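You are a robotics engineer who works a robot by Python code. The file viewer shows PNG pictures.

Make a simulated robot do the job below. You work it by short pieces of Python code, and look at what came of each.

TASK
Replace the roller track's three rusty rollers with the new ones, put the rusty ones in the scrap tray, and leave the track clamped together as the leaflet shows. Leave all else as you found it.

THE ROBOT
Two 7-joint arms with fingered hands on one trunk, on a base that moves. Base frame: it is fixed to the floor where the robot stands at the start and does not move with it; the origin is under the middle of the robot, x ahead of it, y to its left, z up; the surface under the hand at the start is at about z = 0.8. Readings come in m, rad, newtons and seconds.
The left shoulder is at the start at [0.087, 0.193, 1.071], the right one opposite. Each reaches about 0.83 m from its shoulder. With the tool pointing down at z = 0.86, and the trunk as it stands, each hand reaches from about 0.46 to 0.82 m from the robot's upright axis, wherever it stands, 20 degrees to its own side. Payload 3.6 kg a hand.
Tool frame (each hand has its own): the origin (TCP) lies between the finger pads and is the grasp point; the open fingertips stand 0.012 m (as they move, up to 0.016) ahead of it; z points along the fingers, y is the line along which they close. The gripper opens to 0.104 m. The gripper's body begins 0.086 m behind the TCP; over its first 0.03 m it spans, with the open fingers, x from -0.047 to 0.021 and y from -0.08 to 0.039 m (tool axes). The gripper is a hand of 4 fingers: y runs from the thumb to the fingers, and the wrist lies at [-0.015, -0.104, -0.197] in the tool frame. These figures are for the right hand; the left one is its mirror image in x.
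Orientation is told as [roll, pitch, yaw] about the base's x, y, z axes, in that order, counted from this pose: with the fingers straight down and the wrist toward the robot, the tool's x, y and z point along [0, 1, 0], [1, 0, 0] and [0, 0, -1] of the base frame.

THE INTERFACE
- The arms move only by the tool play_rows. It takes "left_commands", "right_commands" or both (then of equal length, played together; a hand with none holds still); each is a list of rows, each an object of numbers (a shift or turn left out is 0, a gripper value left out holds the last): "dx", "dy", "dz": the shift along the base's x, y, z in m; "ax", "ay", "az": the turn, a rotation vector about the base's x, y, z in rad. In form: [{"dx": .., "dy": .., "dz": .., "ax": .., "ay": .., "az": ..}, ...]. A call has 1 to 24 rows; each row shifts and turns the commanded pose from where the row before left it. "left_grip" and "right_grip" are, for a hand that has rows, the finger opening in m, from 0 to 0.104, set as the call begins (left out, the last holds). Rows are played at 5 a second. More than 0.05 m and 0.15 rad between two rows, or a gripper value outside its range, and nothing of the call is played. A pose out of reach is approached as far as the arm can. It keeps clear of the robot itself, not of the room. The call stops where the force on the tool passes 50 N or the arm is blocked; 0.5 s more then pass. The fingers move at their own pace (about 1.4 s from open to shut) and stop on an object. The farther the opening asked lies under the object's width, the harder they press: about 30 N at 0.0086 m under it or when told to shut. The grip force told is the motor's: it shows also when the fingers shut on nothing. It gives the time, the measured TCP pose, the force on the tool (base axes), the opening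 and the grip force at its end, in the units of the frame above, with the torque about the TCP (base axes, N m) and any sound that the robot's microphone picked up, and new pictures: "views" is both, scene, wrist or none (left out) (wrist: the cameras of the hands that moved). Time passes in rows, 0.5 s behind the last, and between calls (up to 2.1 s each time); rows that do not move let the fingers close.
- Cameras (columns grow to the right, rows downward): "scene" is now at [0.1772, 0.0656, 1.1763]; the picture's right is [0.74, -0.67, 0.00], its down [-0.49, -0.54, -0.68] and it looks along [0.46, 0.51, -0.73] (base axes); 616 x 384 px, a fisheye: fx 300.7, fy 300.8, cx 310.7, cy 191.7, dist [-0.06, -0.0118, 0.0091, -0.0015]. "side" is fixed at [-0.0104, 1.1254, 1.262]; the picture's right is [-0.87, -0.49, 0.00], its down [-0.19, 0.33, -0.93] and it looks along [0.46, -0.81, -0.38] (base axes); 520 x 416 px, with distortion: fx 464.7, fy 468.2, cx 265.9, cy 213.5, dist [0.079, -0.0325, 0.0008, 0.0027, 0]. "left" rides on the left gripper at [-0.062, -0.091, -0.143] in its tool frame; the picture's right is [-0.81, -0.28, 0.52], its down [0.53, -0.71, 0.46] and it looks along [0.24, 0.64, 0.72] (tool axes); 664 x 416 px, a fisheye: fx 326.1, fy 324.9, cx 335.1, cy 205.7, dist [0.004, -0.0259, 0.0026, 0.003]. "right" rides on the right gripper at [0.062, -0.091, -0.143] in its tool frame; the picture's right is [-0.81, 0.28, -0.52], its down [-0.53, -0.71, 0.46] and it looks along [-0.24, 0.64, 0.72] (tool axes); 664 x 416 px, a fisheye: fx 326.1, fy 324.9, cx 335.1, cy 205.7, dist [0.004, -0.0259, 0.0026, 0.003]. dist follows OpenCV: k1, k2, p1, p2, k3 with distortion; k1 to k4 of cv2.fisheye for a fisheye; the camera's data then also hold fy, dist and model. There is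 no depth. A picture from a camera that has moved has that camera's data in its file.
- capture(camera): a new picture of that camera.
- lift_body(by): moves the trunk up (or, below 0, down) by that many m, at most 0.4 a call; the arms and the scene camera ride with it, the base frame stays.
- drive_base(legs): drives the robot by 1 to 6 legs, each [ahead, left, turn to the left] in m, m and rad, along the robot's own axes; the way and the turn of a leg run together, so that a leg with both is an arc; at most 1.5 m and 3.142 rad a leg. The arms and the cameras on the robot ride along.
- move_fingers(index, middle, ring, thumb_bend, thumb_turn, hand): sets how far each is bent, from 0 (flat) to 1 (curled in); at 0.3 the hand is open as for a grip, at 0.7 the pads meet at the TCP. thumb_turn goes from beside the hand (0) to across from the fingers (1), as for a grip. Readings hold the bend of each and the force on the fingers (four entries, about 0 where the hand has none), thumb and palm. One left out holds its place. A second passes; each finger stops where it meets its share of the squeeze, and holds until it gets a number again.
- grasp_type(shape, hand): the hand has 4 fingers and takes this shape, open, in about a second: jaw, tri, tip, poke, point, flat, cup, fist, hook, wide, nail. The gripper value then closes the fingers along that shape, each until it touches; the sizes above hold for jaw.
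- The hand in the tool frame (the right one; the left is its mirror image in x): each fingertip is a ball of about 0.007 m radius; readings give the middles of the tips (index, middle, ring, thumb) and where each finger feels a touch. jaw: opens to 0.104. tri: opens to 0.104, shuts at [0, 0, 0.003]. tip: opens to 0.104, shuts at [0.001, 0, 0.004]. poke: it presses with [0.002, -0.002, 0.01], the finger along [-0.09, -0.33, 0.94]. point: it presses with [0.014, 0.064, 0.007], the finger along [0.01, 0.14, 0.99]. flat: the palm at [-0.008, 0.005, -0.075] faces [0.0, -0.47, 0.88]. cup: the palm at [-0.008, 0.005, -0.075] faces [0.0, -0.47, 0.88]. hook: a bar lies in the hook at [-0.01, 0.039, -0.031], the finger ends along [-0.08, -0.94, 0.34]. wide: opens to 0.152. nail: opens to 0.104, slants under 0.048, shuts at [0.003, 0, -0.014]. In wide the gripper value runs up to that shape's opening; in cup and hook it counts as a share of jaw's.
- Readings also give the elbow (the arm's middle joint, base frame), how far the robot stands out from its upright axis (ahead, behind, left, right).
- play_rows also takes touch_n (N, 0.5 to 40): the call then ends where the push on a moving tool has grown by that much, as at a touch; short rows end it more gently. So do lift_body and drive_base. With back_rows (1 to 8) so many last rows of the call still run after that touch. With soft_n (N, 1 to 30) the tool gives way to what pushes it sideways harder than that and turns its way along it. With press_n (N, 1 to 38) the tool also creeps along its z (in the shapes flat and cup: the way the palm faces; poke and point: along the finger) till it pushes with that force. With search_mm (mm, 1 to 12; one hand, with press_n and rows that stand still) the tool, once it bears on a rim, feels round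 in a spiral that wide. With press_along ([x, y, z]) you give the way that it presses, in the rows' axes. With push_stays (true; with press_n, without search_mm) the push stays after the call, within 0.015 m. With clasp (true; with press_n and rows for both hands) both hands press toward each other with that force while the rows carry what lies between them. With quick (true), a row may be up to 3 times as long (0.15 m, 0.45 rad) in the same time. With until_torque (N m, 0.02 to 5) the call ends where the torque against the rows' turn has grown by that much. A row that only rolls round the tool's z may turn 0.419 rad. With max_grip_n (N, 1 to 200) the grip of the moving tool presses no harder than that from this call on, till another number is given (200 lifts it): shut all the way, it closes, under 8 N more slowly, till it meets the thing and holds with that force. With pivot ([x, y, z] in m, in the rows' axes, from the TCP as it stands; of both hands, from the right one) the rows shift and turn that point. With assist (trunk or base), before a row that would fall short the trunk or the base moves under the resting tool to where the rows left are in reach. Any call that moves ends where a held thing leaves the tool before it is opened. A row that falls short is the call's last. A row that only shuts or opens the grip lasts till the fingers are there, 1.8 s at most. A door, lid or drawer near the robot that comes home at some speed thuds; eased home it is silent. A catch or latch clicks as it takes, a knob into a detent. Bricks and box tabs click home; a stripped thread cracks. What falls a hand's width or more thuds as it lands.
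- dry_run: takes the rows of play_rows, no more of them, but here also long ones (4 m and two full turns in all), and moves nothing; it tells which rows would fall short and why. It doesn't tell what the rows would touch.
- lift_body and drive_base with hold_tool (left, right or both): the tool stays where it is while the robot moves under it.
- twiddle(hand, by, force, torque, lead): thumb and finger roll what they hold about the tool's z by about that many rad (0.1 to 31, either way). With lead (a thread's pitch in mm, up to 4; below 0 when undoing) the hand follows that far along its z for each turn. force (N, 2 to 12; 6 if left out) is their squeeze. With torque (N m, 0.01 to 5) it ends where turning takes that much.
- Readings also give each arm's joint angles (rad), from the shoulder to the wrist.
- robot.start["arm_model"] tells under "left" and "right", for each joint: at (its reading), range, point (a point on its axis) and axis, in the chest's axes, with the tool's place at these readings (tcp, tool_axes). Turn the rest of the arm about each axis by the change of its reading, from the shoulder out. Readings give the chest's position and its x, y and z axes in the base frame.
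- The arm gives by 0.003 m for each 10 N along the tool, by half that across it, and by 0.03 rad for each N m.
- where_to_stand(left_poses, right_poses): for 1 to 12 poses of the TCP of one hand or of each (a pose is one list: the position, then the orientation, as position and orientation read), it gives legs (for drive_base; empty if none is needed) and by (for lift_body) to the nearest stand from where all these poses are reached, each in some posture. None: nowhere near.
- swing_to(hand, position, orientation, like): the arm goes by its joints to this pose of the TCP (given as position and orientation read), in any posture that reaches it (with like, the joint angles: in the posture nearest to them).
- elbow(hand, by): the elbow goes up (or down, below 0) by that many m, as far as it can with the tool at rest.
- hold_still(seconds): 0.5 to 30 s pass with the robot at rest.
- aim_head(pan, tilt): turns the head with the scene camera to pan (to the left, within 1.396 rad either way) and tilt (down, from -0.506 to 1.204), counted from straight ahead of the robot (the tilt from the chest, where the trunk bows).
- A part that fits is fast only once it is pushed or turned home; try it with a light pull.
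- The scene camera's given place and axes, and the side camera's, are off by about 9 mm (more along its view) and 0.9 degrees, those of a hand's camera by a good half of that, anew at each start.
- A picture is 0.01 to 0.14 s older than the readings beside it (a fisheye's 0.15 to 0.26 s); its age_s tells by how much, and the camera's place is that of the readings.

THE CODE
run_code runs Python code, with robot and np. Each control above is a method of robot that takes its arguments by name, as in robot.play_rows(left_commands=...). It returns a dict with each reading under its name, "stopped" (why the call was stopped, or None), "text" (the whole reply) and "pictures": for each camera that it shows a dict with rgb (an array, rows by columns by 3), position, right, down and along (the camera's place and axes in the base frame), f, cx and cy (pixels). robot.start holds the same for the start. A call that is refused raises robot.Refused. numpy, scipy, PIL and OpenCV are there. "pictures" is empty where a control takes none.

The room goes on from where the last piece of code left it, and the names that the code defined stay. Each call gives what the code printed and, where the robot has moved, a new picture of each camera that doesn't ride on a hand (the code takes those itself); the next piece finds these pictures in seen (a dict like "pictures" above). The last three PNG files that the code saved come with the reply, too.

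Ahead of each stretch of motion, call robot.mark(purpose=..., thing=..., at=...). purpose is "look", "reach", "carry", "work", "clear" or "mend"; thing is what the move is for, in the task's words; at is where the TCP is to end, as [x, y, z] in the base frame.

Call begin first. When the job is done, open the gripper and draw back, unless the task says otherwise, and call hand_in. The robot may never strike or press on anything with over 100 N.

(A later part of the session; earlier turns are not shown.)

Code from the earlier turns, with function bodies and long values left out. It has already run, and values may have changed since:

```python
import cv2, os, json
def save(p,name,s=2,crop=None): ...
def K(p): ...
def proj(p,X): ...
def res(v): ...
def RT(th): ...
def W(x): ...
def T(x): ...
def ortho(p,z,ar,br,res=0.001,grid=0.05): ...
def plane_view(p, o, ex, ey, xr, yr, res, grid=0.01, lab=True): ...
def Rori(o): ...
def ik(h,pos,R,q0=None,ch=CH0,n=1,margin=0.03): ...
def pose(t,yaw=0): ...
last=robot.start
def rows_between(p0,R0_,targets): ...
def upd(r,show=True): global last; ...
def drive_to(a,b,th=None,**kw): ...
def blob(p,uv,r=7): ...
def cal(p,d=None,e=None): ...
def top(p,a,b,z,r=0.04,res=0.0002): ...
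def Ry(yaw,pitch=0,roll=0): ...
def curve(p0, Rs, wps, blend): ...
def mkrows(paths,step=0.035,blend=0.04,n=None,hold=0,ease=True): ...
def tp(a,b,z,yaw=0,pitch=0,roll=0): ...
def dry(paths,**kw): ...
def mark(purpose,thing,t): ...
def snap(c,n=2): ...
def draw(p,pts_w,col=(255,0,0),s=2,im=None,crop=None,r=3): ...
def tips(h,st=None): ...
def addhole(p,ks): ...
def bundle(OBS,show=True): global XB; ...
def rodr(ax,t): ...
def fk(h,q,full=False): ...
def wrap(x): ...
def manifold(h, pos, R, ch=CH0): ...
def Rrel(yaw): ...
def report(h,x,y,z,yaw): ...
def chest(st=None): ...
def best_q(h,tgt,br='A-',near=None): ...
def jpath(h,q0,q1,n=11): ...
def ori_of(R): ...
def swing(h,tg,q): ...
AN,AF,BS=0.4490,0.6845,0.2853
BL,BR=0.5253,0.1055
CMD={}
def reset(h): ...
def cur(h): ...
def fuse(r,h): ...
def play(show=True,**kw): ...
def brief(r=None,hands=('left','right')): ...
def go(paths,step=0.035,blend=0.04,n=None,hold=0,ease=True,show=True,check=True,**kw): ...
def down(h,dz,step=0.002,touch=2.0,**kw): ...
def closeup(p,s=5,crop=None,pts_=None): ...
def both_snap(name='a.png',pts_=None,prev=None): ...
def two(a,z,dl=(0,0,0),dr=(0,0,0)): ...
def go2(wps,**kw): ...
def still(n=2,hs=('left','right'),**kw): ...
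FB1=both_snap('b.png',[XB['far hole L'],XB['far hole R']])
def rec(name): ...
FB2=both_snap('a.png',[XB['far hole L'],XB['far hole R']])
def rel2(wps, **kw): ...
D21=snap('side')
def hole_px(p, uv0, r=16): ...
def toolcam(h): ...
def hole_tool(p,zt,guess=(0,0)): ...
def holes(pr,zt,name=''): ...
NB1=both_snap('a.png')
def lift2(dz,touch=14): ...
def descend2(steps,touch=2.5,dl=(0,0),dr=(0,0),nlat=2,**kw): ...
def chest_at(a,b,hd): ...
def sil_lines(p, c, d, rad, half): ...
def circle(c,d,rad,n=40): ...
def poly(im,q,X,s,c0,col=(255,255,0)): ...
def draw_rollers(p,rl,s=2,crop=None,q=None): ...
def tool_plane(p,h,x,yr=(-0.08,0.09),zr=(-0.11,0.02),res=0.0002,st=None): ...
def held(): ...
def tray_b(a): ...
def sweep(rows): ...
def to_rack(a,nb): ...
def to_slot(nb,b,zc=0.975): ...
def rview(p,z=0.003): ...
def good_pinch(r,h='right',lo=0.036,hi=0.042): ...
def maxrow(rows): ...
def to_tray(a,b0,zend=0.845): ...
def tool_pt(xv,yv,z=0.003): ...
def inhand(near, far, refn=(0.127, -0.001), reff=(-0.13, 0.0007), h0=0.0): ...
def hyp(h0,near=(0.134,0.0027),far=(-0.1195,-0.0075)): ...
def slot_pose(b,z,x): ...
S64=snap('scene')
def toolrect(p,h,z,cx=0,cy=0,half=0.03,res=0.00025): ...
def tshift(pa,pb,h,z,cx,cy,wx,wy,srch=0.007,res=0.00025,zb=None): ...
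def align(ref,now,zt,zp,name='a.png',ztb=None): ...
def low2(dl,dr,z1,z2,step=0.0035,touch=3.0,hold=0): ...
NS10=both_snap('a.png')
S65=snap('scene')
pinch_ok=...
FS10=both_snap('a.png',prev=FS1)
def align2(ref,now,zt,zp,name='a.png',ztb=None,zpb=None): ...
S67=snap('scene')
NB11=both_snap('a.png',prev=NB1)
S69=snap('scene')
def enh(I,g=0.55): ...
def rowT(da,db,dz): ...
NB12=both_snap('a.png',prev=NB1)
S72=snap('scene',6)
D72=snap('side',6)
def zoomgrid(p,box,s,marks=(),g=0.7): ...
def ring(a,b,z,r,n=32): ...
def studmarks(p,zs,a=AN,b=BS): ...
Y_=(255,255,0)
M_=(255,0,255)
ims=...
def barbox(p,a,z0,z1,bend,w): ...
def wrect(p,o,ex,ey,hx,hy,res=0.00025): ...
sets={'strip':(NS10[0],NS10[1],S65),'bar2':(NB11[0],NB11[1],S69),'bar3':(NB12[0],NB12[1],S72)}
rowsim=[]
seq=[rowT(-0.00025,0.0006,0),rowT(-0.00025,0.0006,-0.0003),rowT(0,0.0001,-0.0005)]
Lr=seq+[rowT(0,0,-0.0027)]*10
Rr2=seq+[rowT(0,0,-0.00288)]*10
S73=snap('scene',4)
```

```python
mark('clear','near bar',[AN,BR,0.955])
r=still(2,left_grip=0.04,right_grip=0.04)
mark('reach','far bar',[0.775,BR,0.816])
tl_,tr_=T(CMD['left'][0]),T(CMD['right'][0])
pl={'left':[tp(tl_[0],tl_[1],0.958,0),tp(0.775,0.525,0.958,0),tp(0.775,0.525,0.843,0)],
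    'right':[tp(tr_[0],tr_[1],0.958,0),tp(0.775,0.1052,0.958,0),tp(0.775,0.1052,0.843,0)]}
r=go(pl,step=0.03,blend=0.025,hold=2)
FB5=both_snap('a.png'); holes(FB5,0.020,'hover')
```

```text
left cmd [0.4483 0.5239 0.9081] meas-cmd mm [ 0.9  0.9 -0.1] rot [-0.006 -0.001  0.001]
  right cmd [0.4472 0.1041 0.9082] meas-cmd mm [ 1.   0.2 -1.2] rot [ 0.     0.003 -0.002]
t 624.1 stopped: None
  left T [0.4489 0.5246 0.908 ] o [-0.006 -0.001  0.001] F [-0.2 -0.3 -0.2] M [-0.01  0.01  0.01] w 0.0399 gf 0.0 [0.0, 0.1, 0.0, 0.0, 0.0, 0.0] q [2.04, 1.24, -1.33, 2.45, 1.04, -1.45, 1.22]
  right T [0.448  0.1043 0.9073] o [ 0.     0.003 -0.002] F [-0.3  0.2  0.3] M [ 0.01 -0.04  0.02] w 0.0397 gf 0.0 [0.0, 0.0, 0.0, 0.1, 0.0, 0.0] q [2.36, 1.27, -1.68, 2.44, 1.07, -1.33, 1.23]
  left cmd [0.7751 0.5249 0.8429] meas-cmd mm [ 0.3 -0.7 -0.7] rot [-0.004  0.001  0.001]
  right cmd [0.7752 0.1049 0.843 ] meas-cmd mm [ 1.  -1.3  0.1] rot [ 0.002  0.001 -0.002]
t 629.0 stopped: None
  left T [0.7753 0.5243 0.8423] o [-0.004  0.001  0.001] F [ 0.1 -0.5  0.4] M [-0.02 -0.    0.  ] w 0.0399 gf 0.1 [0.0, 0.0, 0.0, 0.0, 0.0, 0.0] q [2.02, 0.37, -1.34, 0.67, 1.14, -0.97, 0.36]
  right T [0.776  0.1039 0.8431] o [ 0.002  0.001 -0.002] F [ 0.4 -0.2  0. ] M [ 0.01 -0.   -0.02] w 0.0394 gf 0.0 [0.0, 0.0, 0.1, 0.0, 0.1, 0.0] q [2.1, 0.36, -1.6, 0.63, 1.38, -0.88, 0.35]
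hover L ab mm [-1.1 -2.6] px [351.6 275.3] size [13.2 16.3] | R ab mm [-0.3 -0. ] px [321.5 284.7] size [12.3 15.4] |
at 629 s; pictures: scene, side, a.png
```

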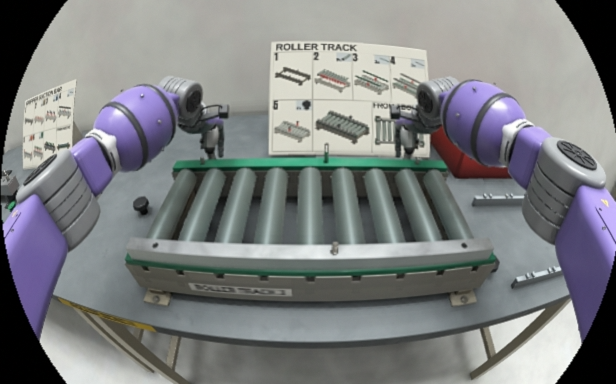

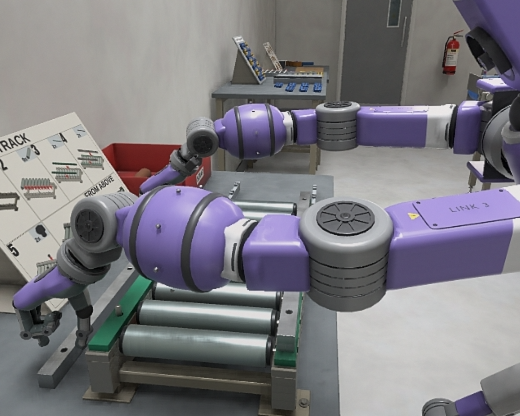

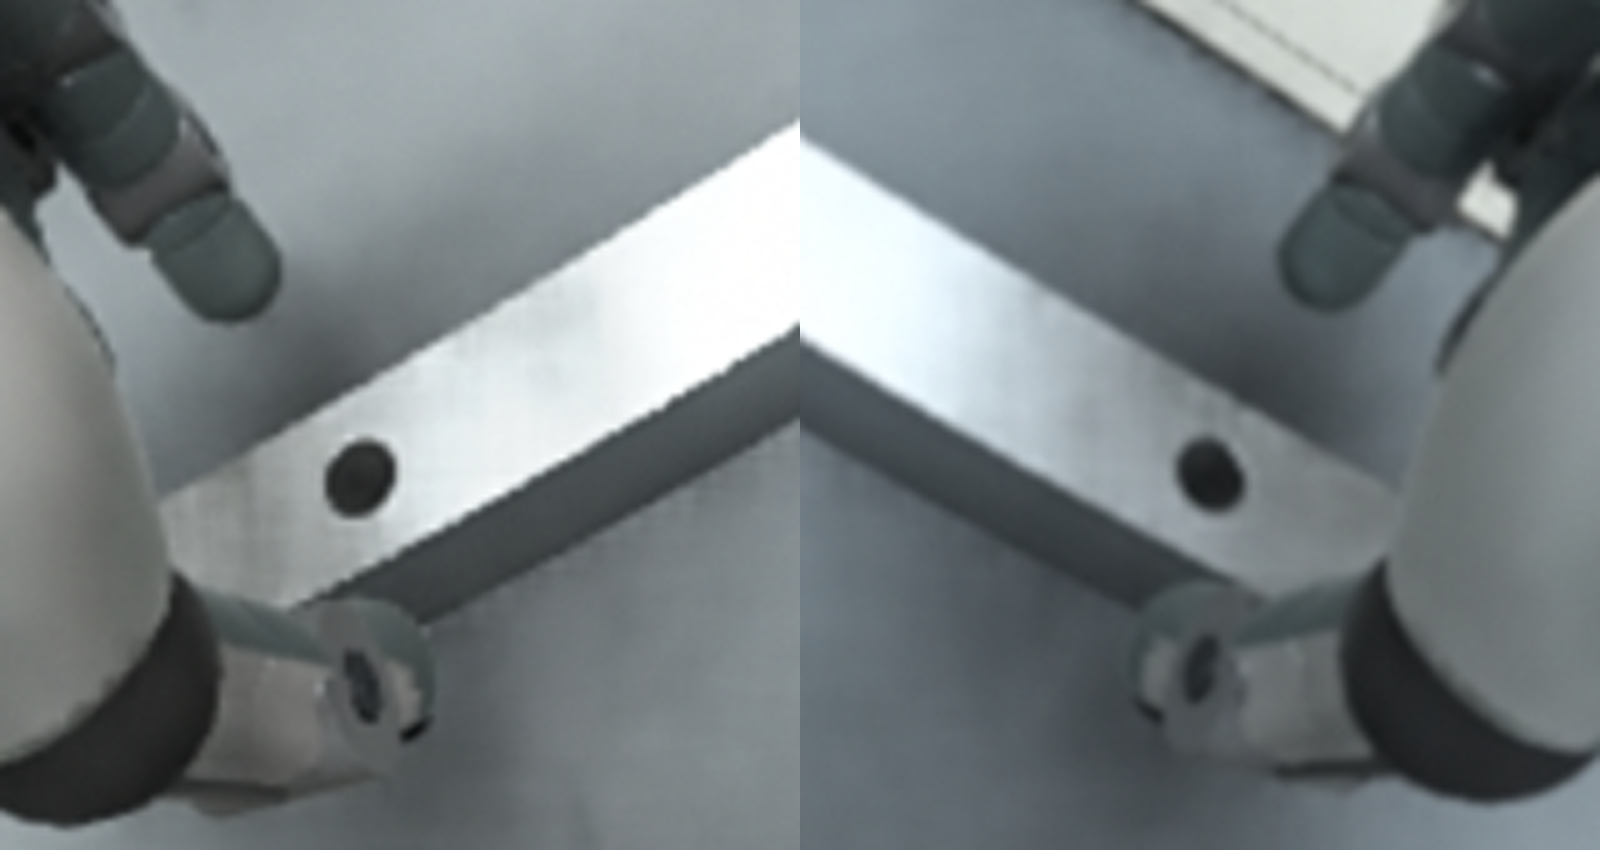

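```python
r=go({'left':[tp(0.7753,0.5249,0.8163,0)],'right':[tp(0.7752,0.1052,0.8163,0)]},step=0.0045,ease=False,touch_n=2.5)
if not r['stopped']:
    r=still(3,left_grip=0.0,right_grip=0.0,max_grip_n=22)
    FB7=both_snap('a.png',prev=FB1); holes(FB7,-0.007,'closed')
    if pinch_ok(r,0.018,0.026):
        mark('carry','far bar',[AF,BR,0.908])
        r=lift2([0.004,0.008,0.012])
        FB8=both_snap('b.png',prev=FB2); holes(FB8,-0.007,'lifted')
        for k,h in enumerate(('left','right')):
            print(h,(tshift(FB2[k],FB8[k],h,-0.007,0,0,0.0075,0.0075)[0]*1e3).round(2))
```

```text
left cmd [0.7752 0.525  0.8163] meas-cmd mm [-0.5  0.3  0. ] rot [-0.004  0.002  0.001]
  right cmd [0.775  0.105  0.8163] meas-cmd mm [-1.2 -0.9 -0.1] rot [ 0.002  0.001 -0.002]
t 630.6 stopped: None
  left T [0.7748 0.5252 0.8163] o [-0.004  0.002  0.001] F [ 0.4 -0.2 -0.4] M [-0.02 -0.02  0.03] w 0.0399 gf 0.0 [0.0, 0.0, 0.1, 0.0, 0.0, 0.0] q [1.98, 0.35, -1.33, 0.64, 1.12, -0.92, 0.35]
  right T [0.774  0.1043 0.8162] o [ 0.002  0.001 -0.002] F [-0.4 -0.   0.1] M [ 0.01 -0.01  0.  ] w 0.0394 gf 0.0 [0.0, 0.0, 0.0, 0.0, 0.1, 0.0] q [2.05, 0.35, -1.59, 0.6, 1.36, -0.83, 0.33]
  left cmd [0.7752 0.525  0.8163] meas-cmd mm [-0.2  0.3  0.1] rot [-0.003  0.001  0.001]
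  right cmd [0.775  0.105  0.8163] meas-cmd mm [ 0.5 -2.  -1.3] rot [-0.002 -0.001 -0.001]
t 632.9 stopped: None
   left_touch : [[-0.0001, 0.009, 0.0037], None, None, [-0.0001, -0.013, 0.0032]]
   right_touch : [[0.0021, 0.0104, 0.004], None, None, [0.0013, -0.0115, 0.0031]]
  left T [0.775  0.5252 0.8164] o [-0.004  0.001  0.001] F [0.2 0.4 0.2] M [-0.02 -0.04  0.03] w 0.0145 gf 22.2 [20.9, 0.1, 0.0, 0.1, 20.5, 0.0] q [1.98, 0.35, -1.33, 0.64, 1.12, -0.92, 0.35]
  right T [0.7754 0.103  0.815 ] o [-0.002 -0.001 -0.002] F [ 0.1 -0.5  0.2] M [-0.01  0.   -0.04] w 0.0166 gf 21.8 [19.7, 0.1, 0.0, 0.0, 19.9, 0.0] q [2.05, 0.35, -1.6, 0.6, 1.36, -0.83, 0.34]
closed L ab mm [-3.9 -3.1] px [329.1 264.6] size [14.4 18.6] | R ab mm [-0.6  0.8] px [344.3 271.2] size [12.9 17.6] |
  left cmd [0.7752 0.525  0.8403] meas-cmd mm [ 1.   1.1 -0.3] rot [-0.003  0.002  0.001]
  right cmd [0.775  0.105  0.8403] meas-cmd mm [ 0.5 -1.5 -0.6] rot [-0.001 -0.001  0.002]
t 634.4 stopped: None
   left_touch : [[-0.0008, 0.0099, 0.004], None, None, [-0.0003, -0.0125, 0.0029]]
   right_touch : [[0.0003, 0.0104, 0.0045], None, None, [-0.0006, -0.0122, 0.004]]
  left T [0.7762 0.526  0.84  ] o [-0.004  0.002  0.001] F [ 0.7  0.4 -2. ] M [-0.03  0.01  0.01] w 0.0142 gf 21.7 [20.3, 0.0, 0.0, 0.0, 20.4, 0.0] q [2.01, 0.37, -1.32, 0.68, 1.12, -0.97, 0.36]
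  right T [0.7754 0.1035 0.8397] o [-0.001 -0.001  0.001] F [ 0.5  0.4 -2.7] M [-0.01  0.03 -0.01] w 0.0158 gf 21.9 [19.7, 0.1, 0.0, 0.1, 19.9, 0.0] q [2.09, 0.36, -1.58, 0.63, 1.36, -0.88, 0.34]
lifted L ab mm [-3.9 -3.3] px [329.4 264.4] size [14.1 18.6] | R ab mm [-0.7  0.1] px [345.4 271.9] size [12.8 17.4] |
left [-2.25  0.25]
right [-0.5  2. ]
at 634 s; pictures: scene, side, a.png, b.png
```

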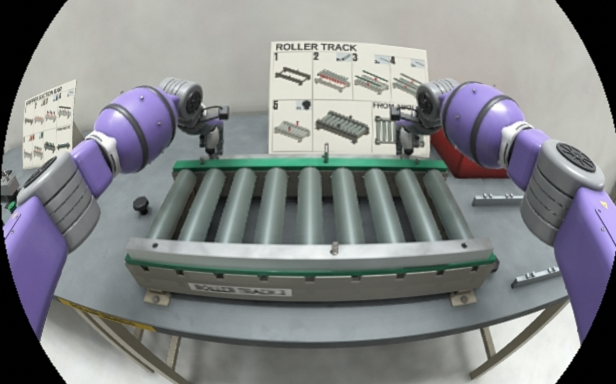

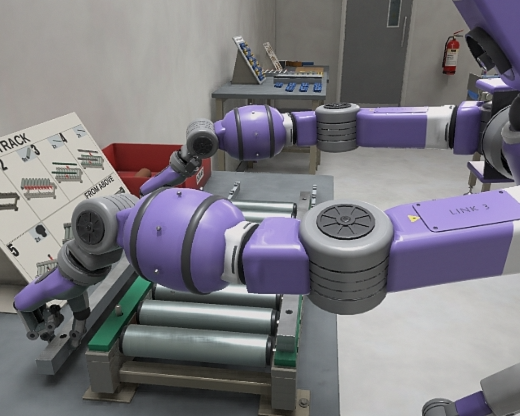

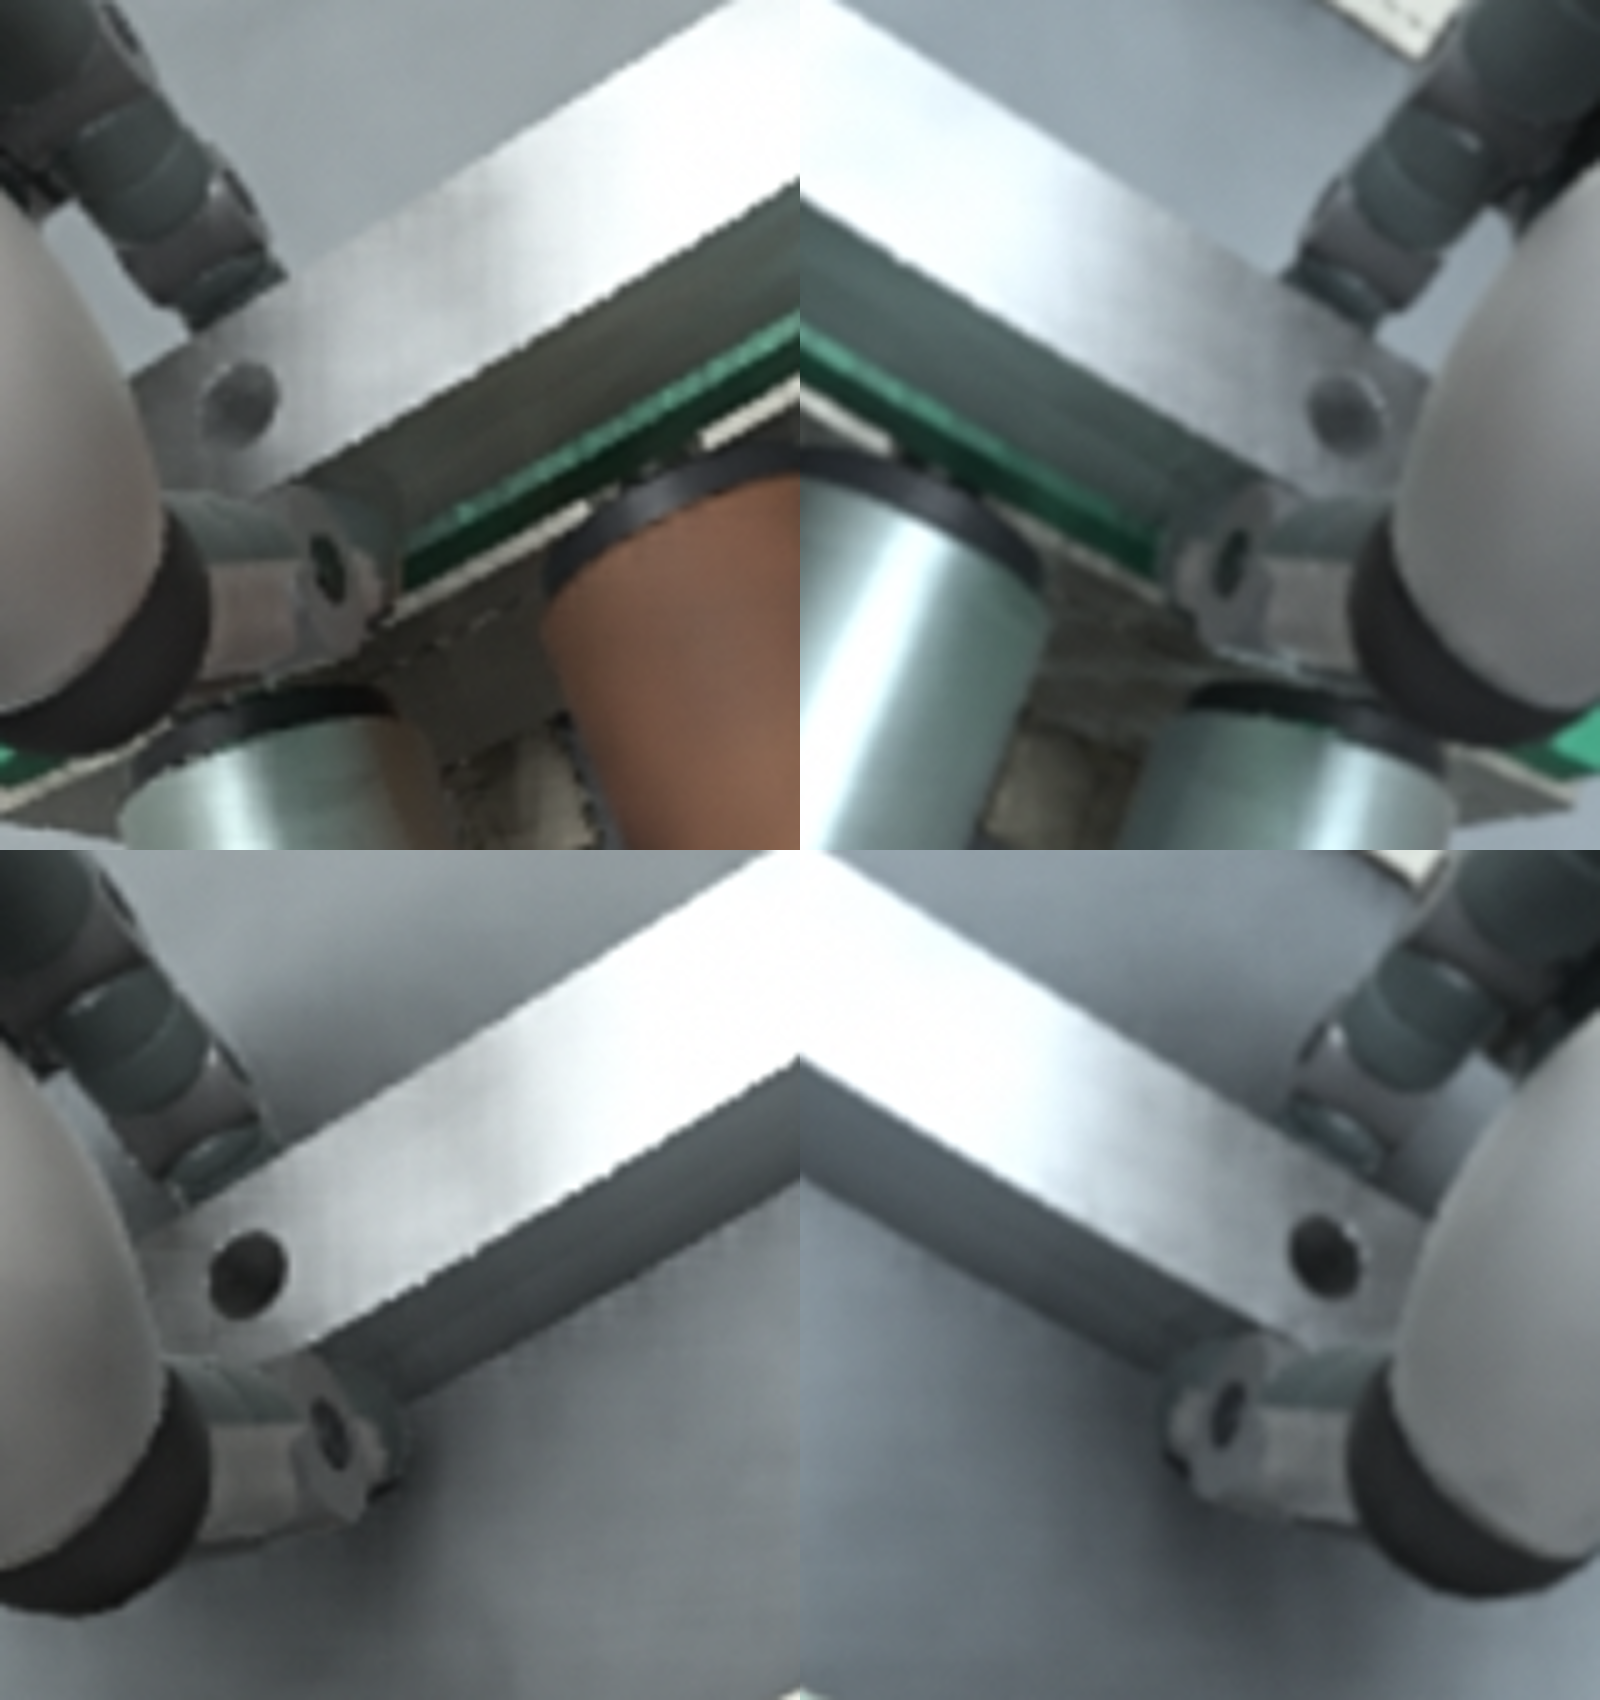

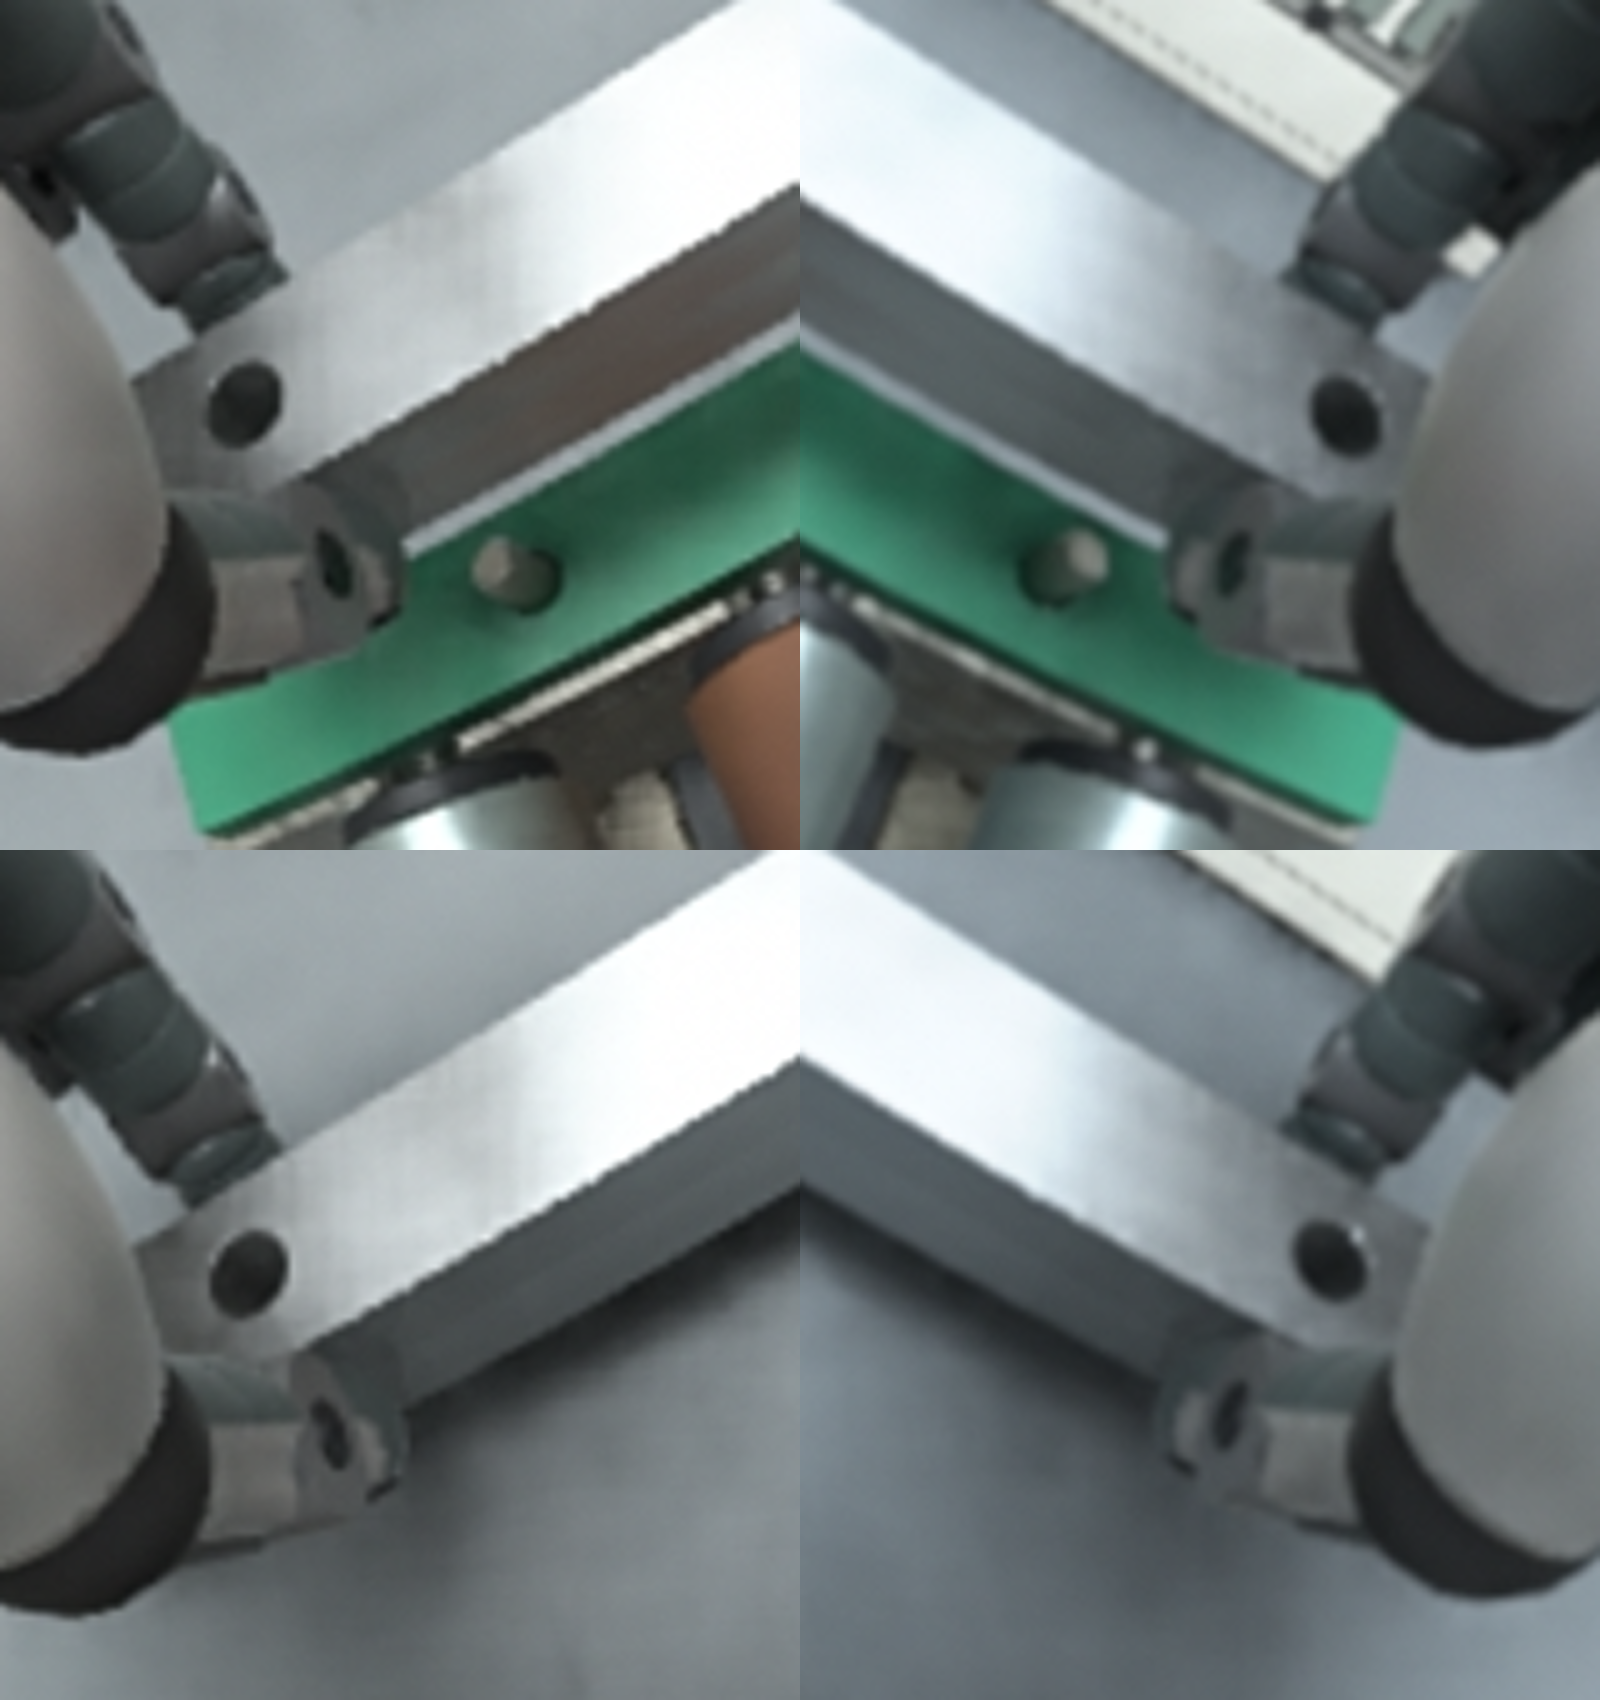

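```python
pl={'left':[tp(0.7752,0.525,0.935,0),tp(0.74,0.5242,0.972,0),tp(0.687,0.5242,0.972,0),tp(0.687,0.5242,0.956,0)],
    'right':[tp(0.775,0.105,0.935,0),tp(0.7385,0.1042,0.972,0),tp(0.6853,0.1042,0.972,0),tp(0.6853,0.1042,0.956,0)]}
r=go(pl,step=0.02,blend=0.02,hold=2)
FB9=(snap('left',4),snap('right',4)); S74=snap('scene',6)
o=align2(FB2,FB9,-0.007,0.066,zpb=0.058,name='c.png')
def tri_view(sets,a0,afront,name='b.png'):
    rowsim=[]
    for nm,ps,z,rad in sets:
        l_=[]
        for p in ps:
            I=np.ascontiguousarray(wrect(p,[a0,BS,z],[0,-1,0],[-1,0,0],0.015,0.015,res=0.0001))
            cv2.circle(I,(150,150),rad,(255,0,255),1,cv2.LINE_AA); l_.append(I)
        rowsim.append(np.hstack(l_))
    save(np.vstack(rowsim),name,1)
tri_view([('stud',(FS10[0],FS10[1],S67),0.930,40),('stud',(FB1[0],FB1[1],S73),0.930,40),('bar',(FB9[0],FB9[1],S74),0.963,47),('strip hole',(FS10[0],FS10[1],S67),0.891,47),('strip hole now',(FB9[0],FB9[1],S74),0.891,47)],AF,0)
```

```text
left cmd [0.687  0.5242 0.956 ] meas-cmd mm [ 1.6 -0.4  0. ] rot [-0.004  0.001  0.001]
  right cmd [0.6853 0.1042 0.956 ] meas-cmd mm [-0.3 -1.8 -0.4] rot [-0.001 -0.001  0.001]
t 637.9 stopped: None
   left_touch : [[0.0001, 0.0103, 0.0043], None, None, [0.0005, -0.0125, 0.0031]]
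   right_touch : [[-0.0004, 0.0107, 0.0043], None, None, [0.0008, -0.0115, 0.0033]]
  left T [0.6886 0.5238 0.956 ] o [-0.004  0.001  0.001] F [ 0.   1.5 -2.1] M [ 0.03 -0.01 -0.04] w 0.0141 gf 22.2 [21.2, 0.0, 0.0, 0.0, 21.3, 0.0] q [2.16, 0.7, -1.31, 1.37, 1.12, -1.31, 0.67]
  right T [0.685  0.1024 0.9556] o [-0.001 -0.001  0.001] F [-0.1 -1.7 -1.9] M [ 0.01 -0.04  0.  ] w 0.0157 gf 22.0 [19.7, 0.1, 0.0, 0.1, 20.0, 0.1] q [2.36, 0.72, -1.63, 1.36, 1.3, -1.15, 0.7]
left hole shift [-1.75  0.5 ] 0.98 pin shift [-2.5  0.5] 0.89 => move (a,b) mm [-0.75  0.  ]
right hole shift [-0.25  2.5 ] 0.99 pin shift [-0.5   3.75] 0.91 => move (a,b) mm [-0.25  1.25]
at 638 s; pictures: scene, side, c.png, b.png
```

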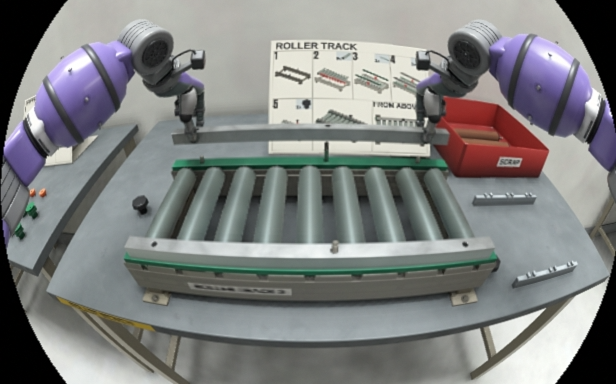

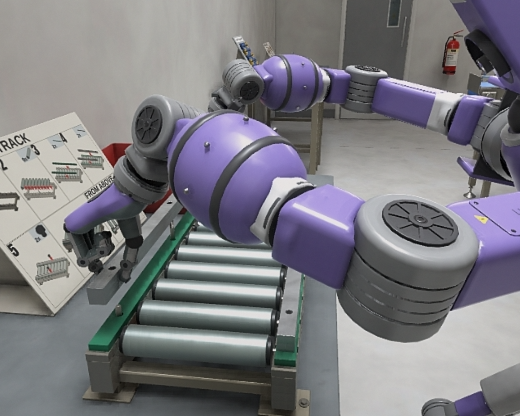

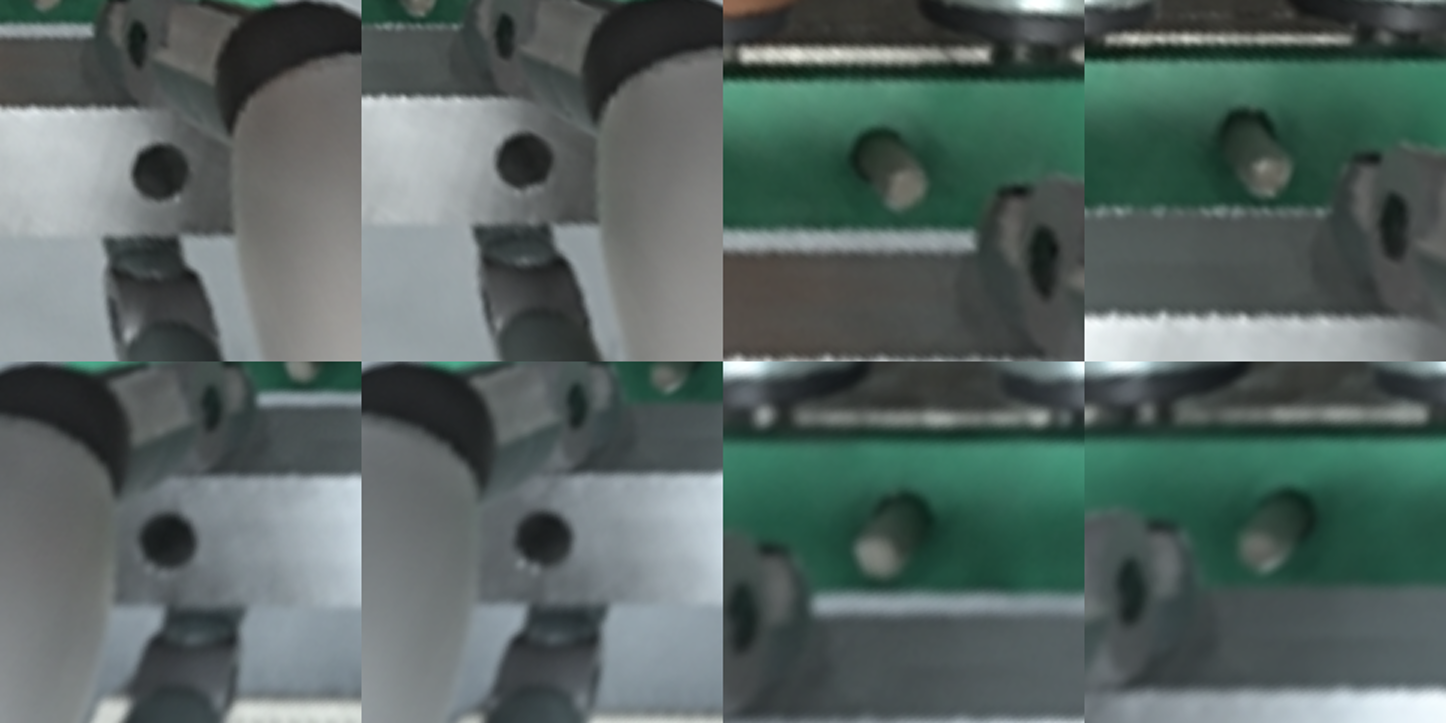

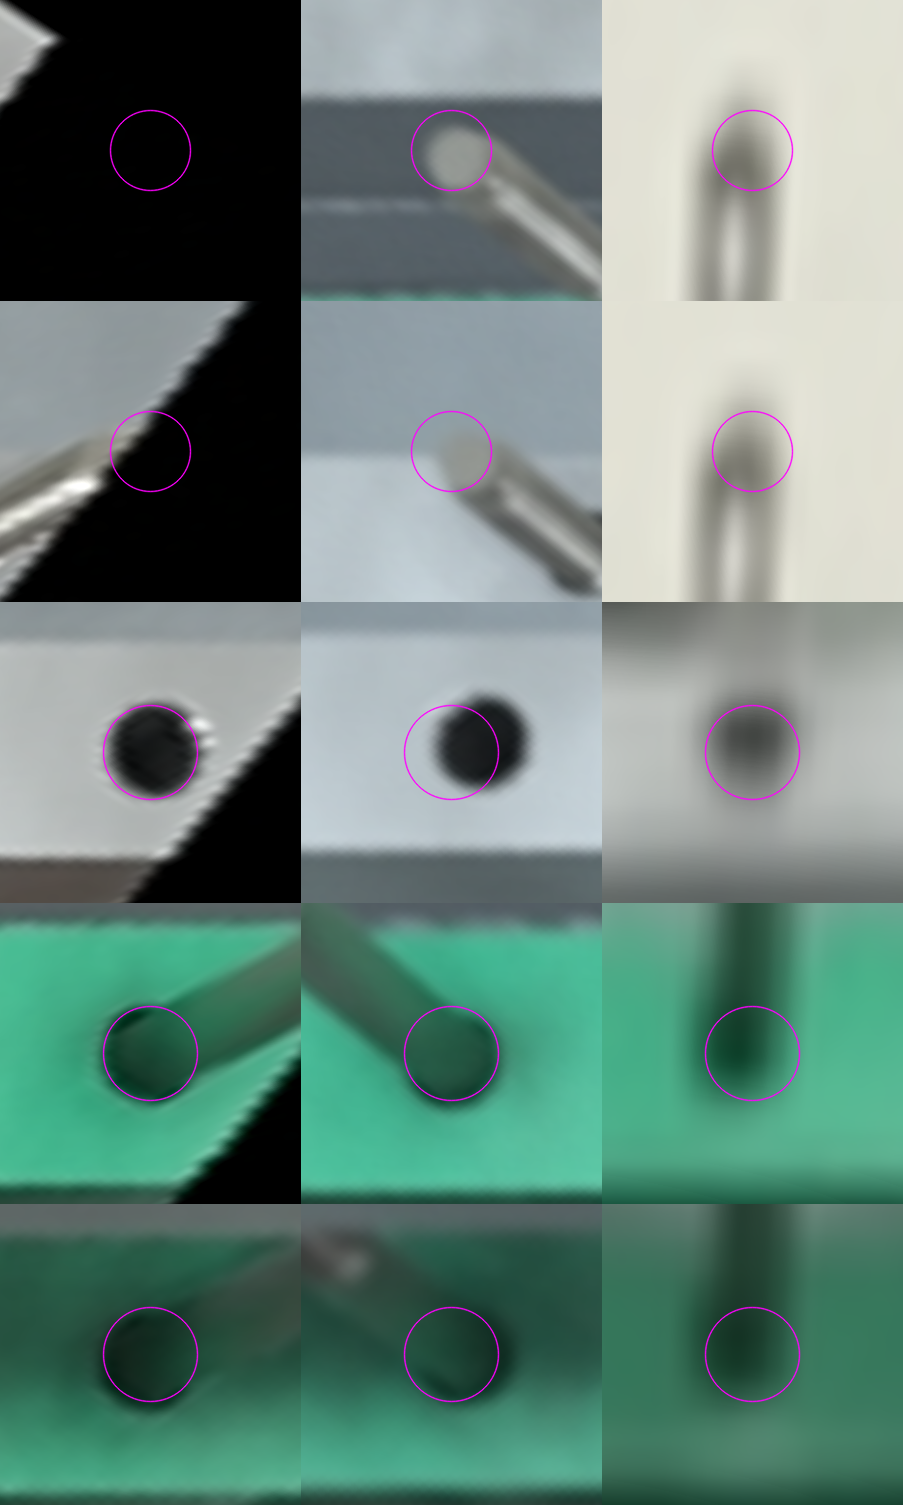

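```python
r=low2((-0.0009,0.0012),(-0.0006,0.0014),0.951,0.904,touch=4.5)
FB10=both_snap('a.png',prev=FB1); S75=snap('scene',6)
zb=0.5*(last['left_position'][2]+last['right_position'][2])+0.007
tri_view([('bar',(FB10[0],FB10[1],S75),zb,47),('strip hole now',(FB10[0],FB10[1],S75),0.891,47)],AF,0)
```

```text
left cmd [0.6861 0.5254 0.9094] meas-cmd mm [ 0.5 -0.1  0. ] rot [-0.004  0.001  0.001]
  right cmd [0.6847 0.1056 0.907 ] meas-cmd mm [ 0.4 -1.3  0. ] rot [-0.001 -0.001  0.001]
t 641.6 stopped: stopped in row 15 (left hand): the force on the tool changed by as much as was asked; the commanded pose now lies on the row's line, as far along as the tool got
   left_touch : [[0.0001, 0.01, 0.0045], None, None, [-0.0003, -0.0124, 0.003]]
   right_touch : [[-0.0001, 0.0099, 0.0041], None, None, [0.0014, -0.0118, 0.003]]
  left T [0.6866 0.5253 0.9094] o [-0.004  0.001  0.001] F [0.8 1.4 0.1] M [ 0.01 -0.04  0.  ] w 0.0142 gf 22.3 [21.3, 0.0, 0.0, 0.1, 21.0, 0.1] q [2.07, 0.72, -1.33, 1.41, 1.06, -1.23, 0.72]
  right T [0.6851 0.1043 0.907 ] o [-0.001 -0.001  0.001] F [ 0.  -1.7 -1.4] M [ 0.01 -0.03  0.04] w 0.0154 gf 21.9 [20.0, 0.0, 0.0, 0.1, 20.5, 0.1] q [2.26, 0.74, -1.64, 1.4, 1.22, -1.08, 0.76]
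at 642 s; pictures: scene, side, a.png, b.png
```

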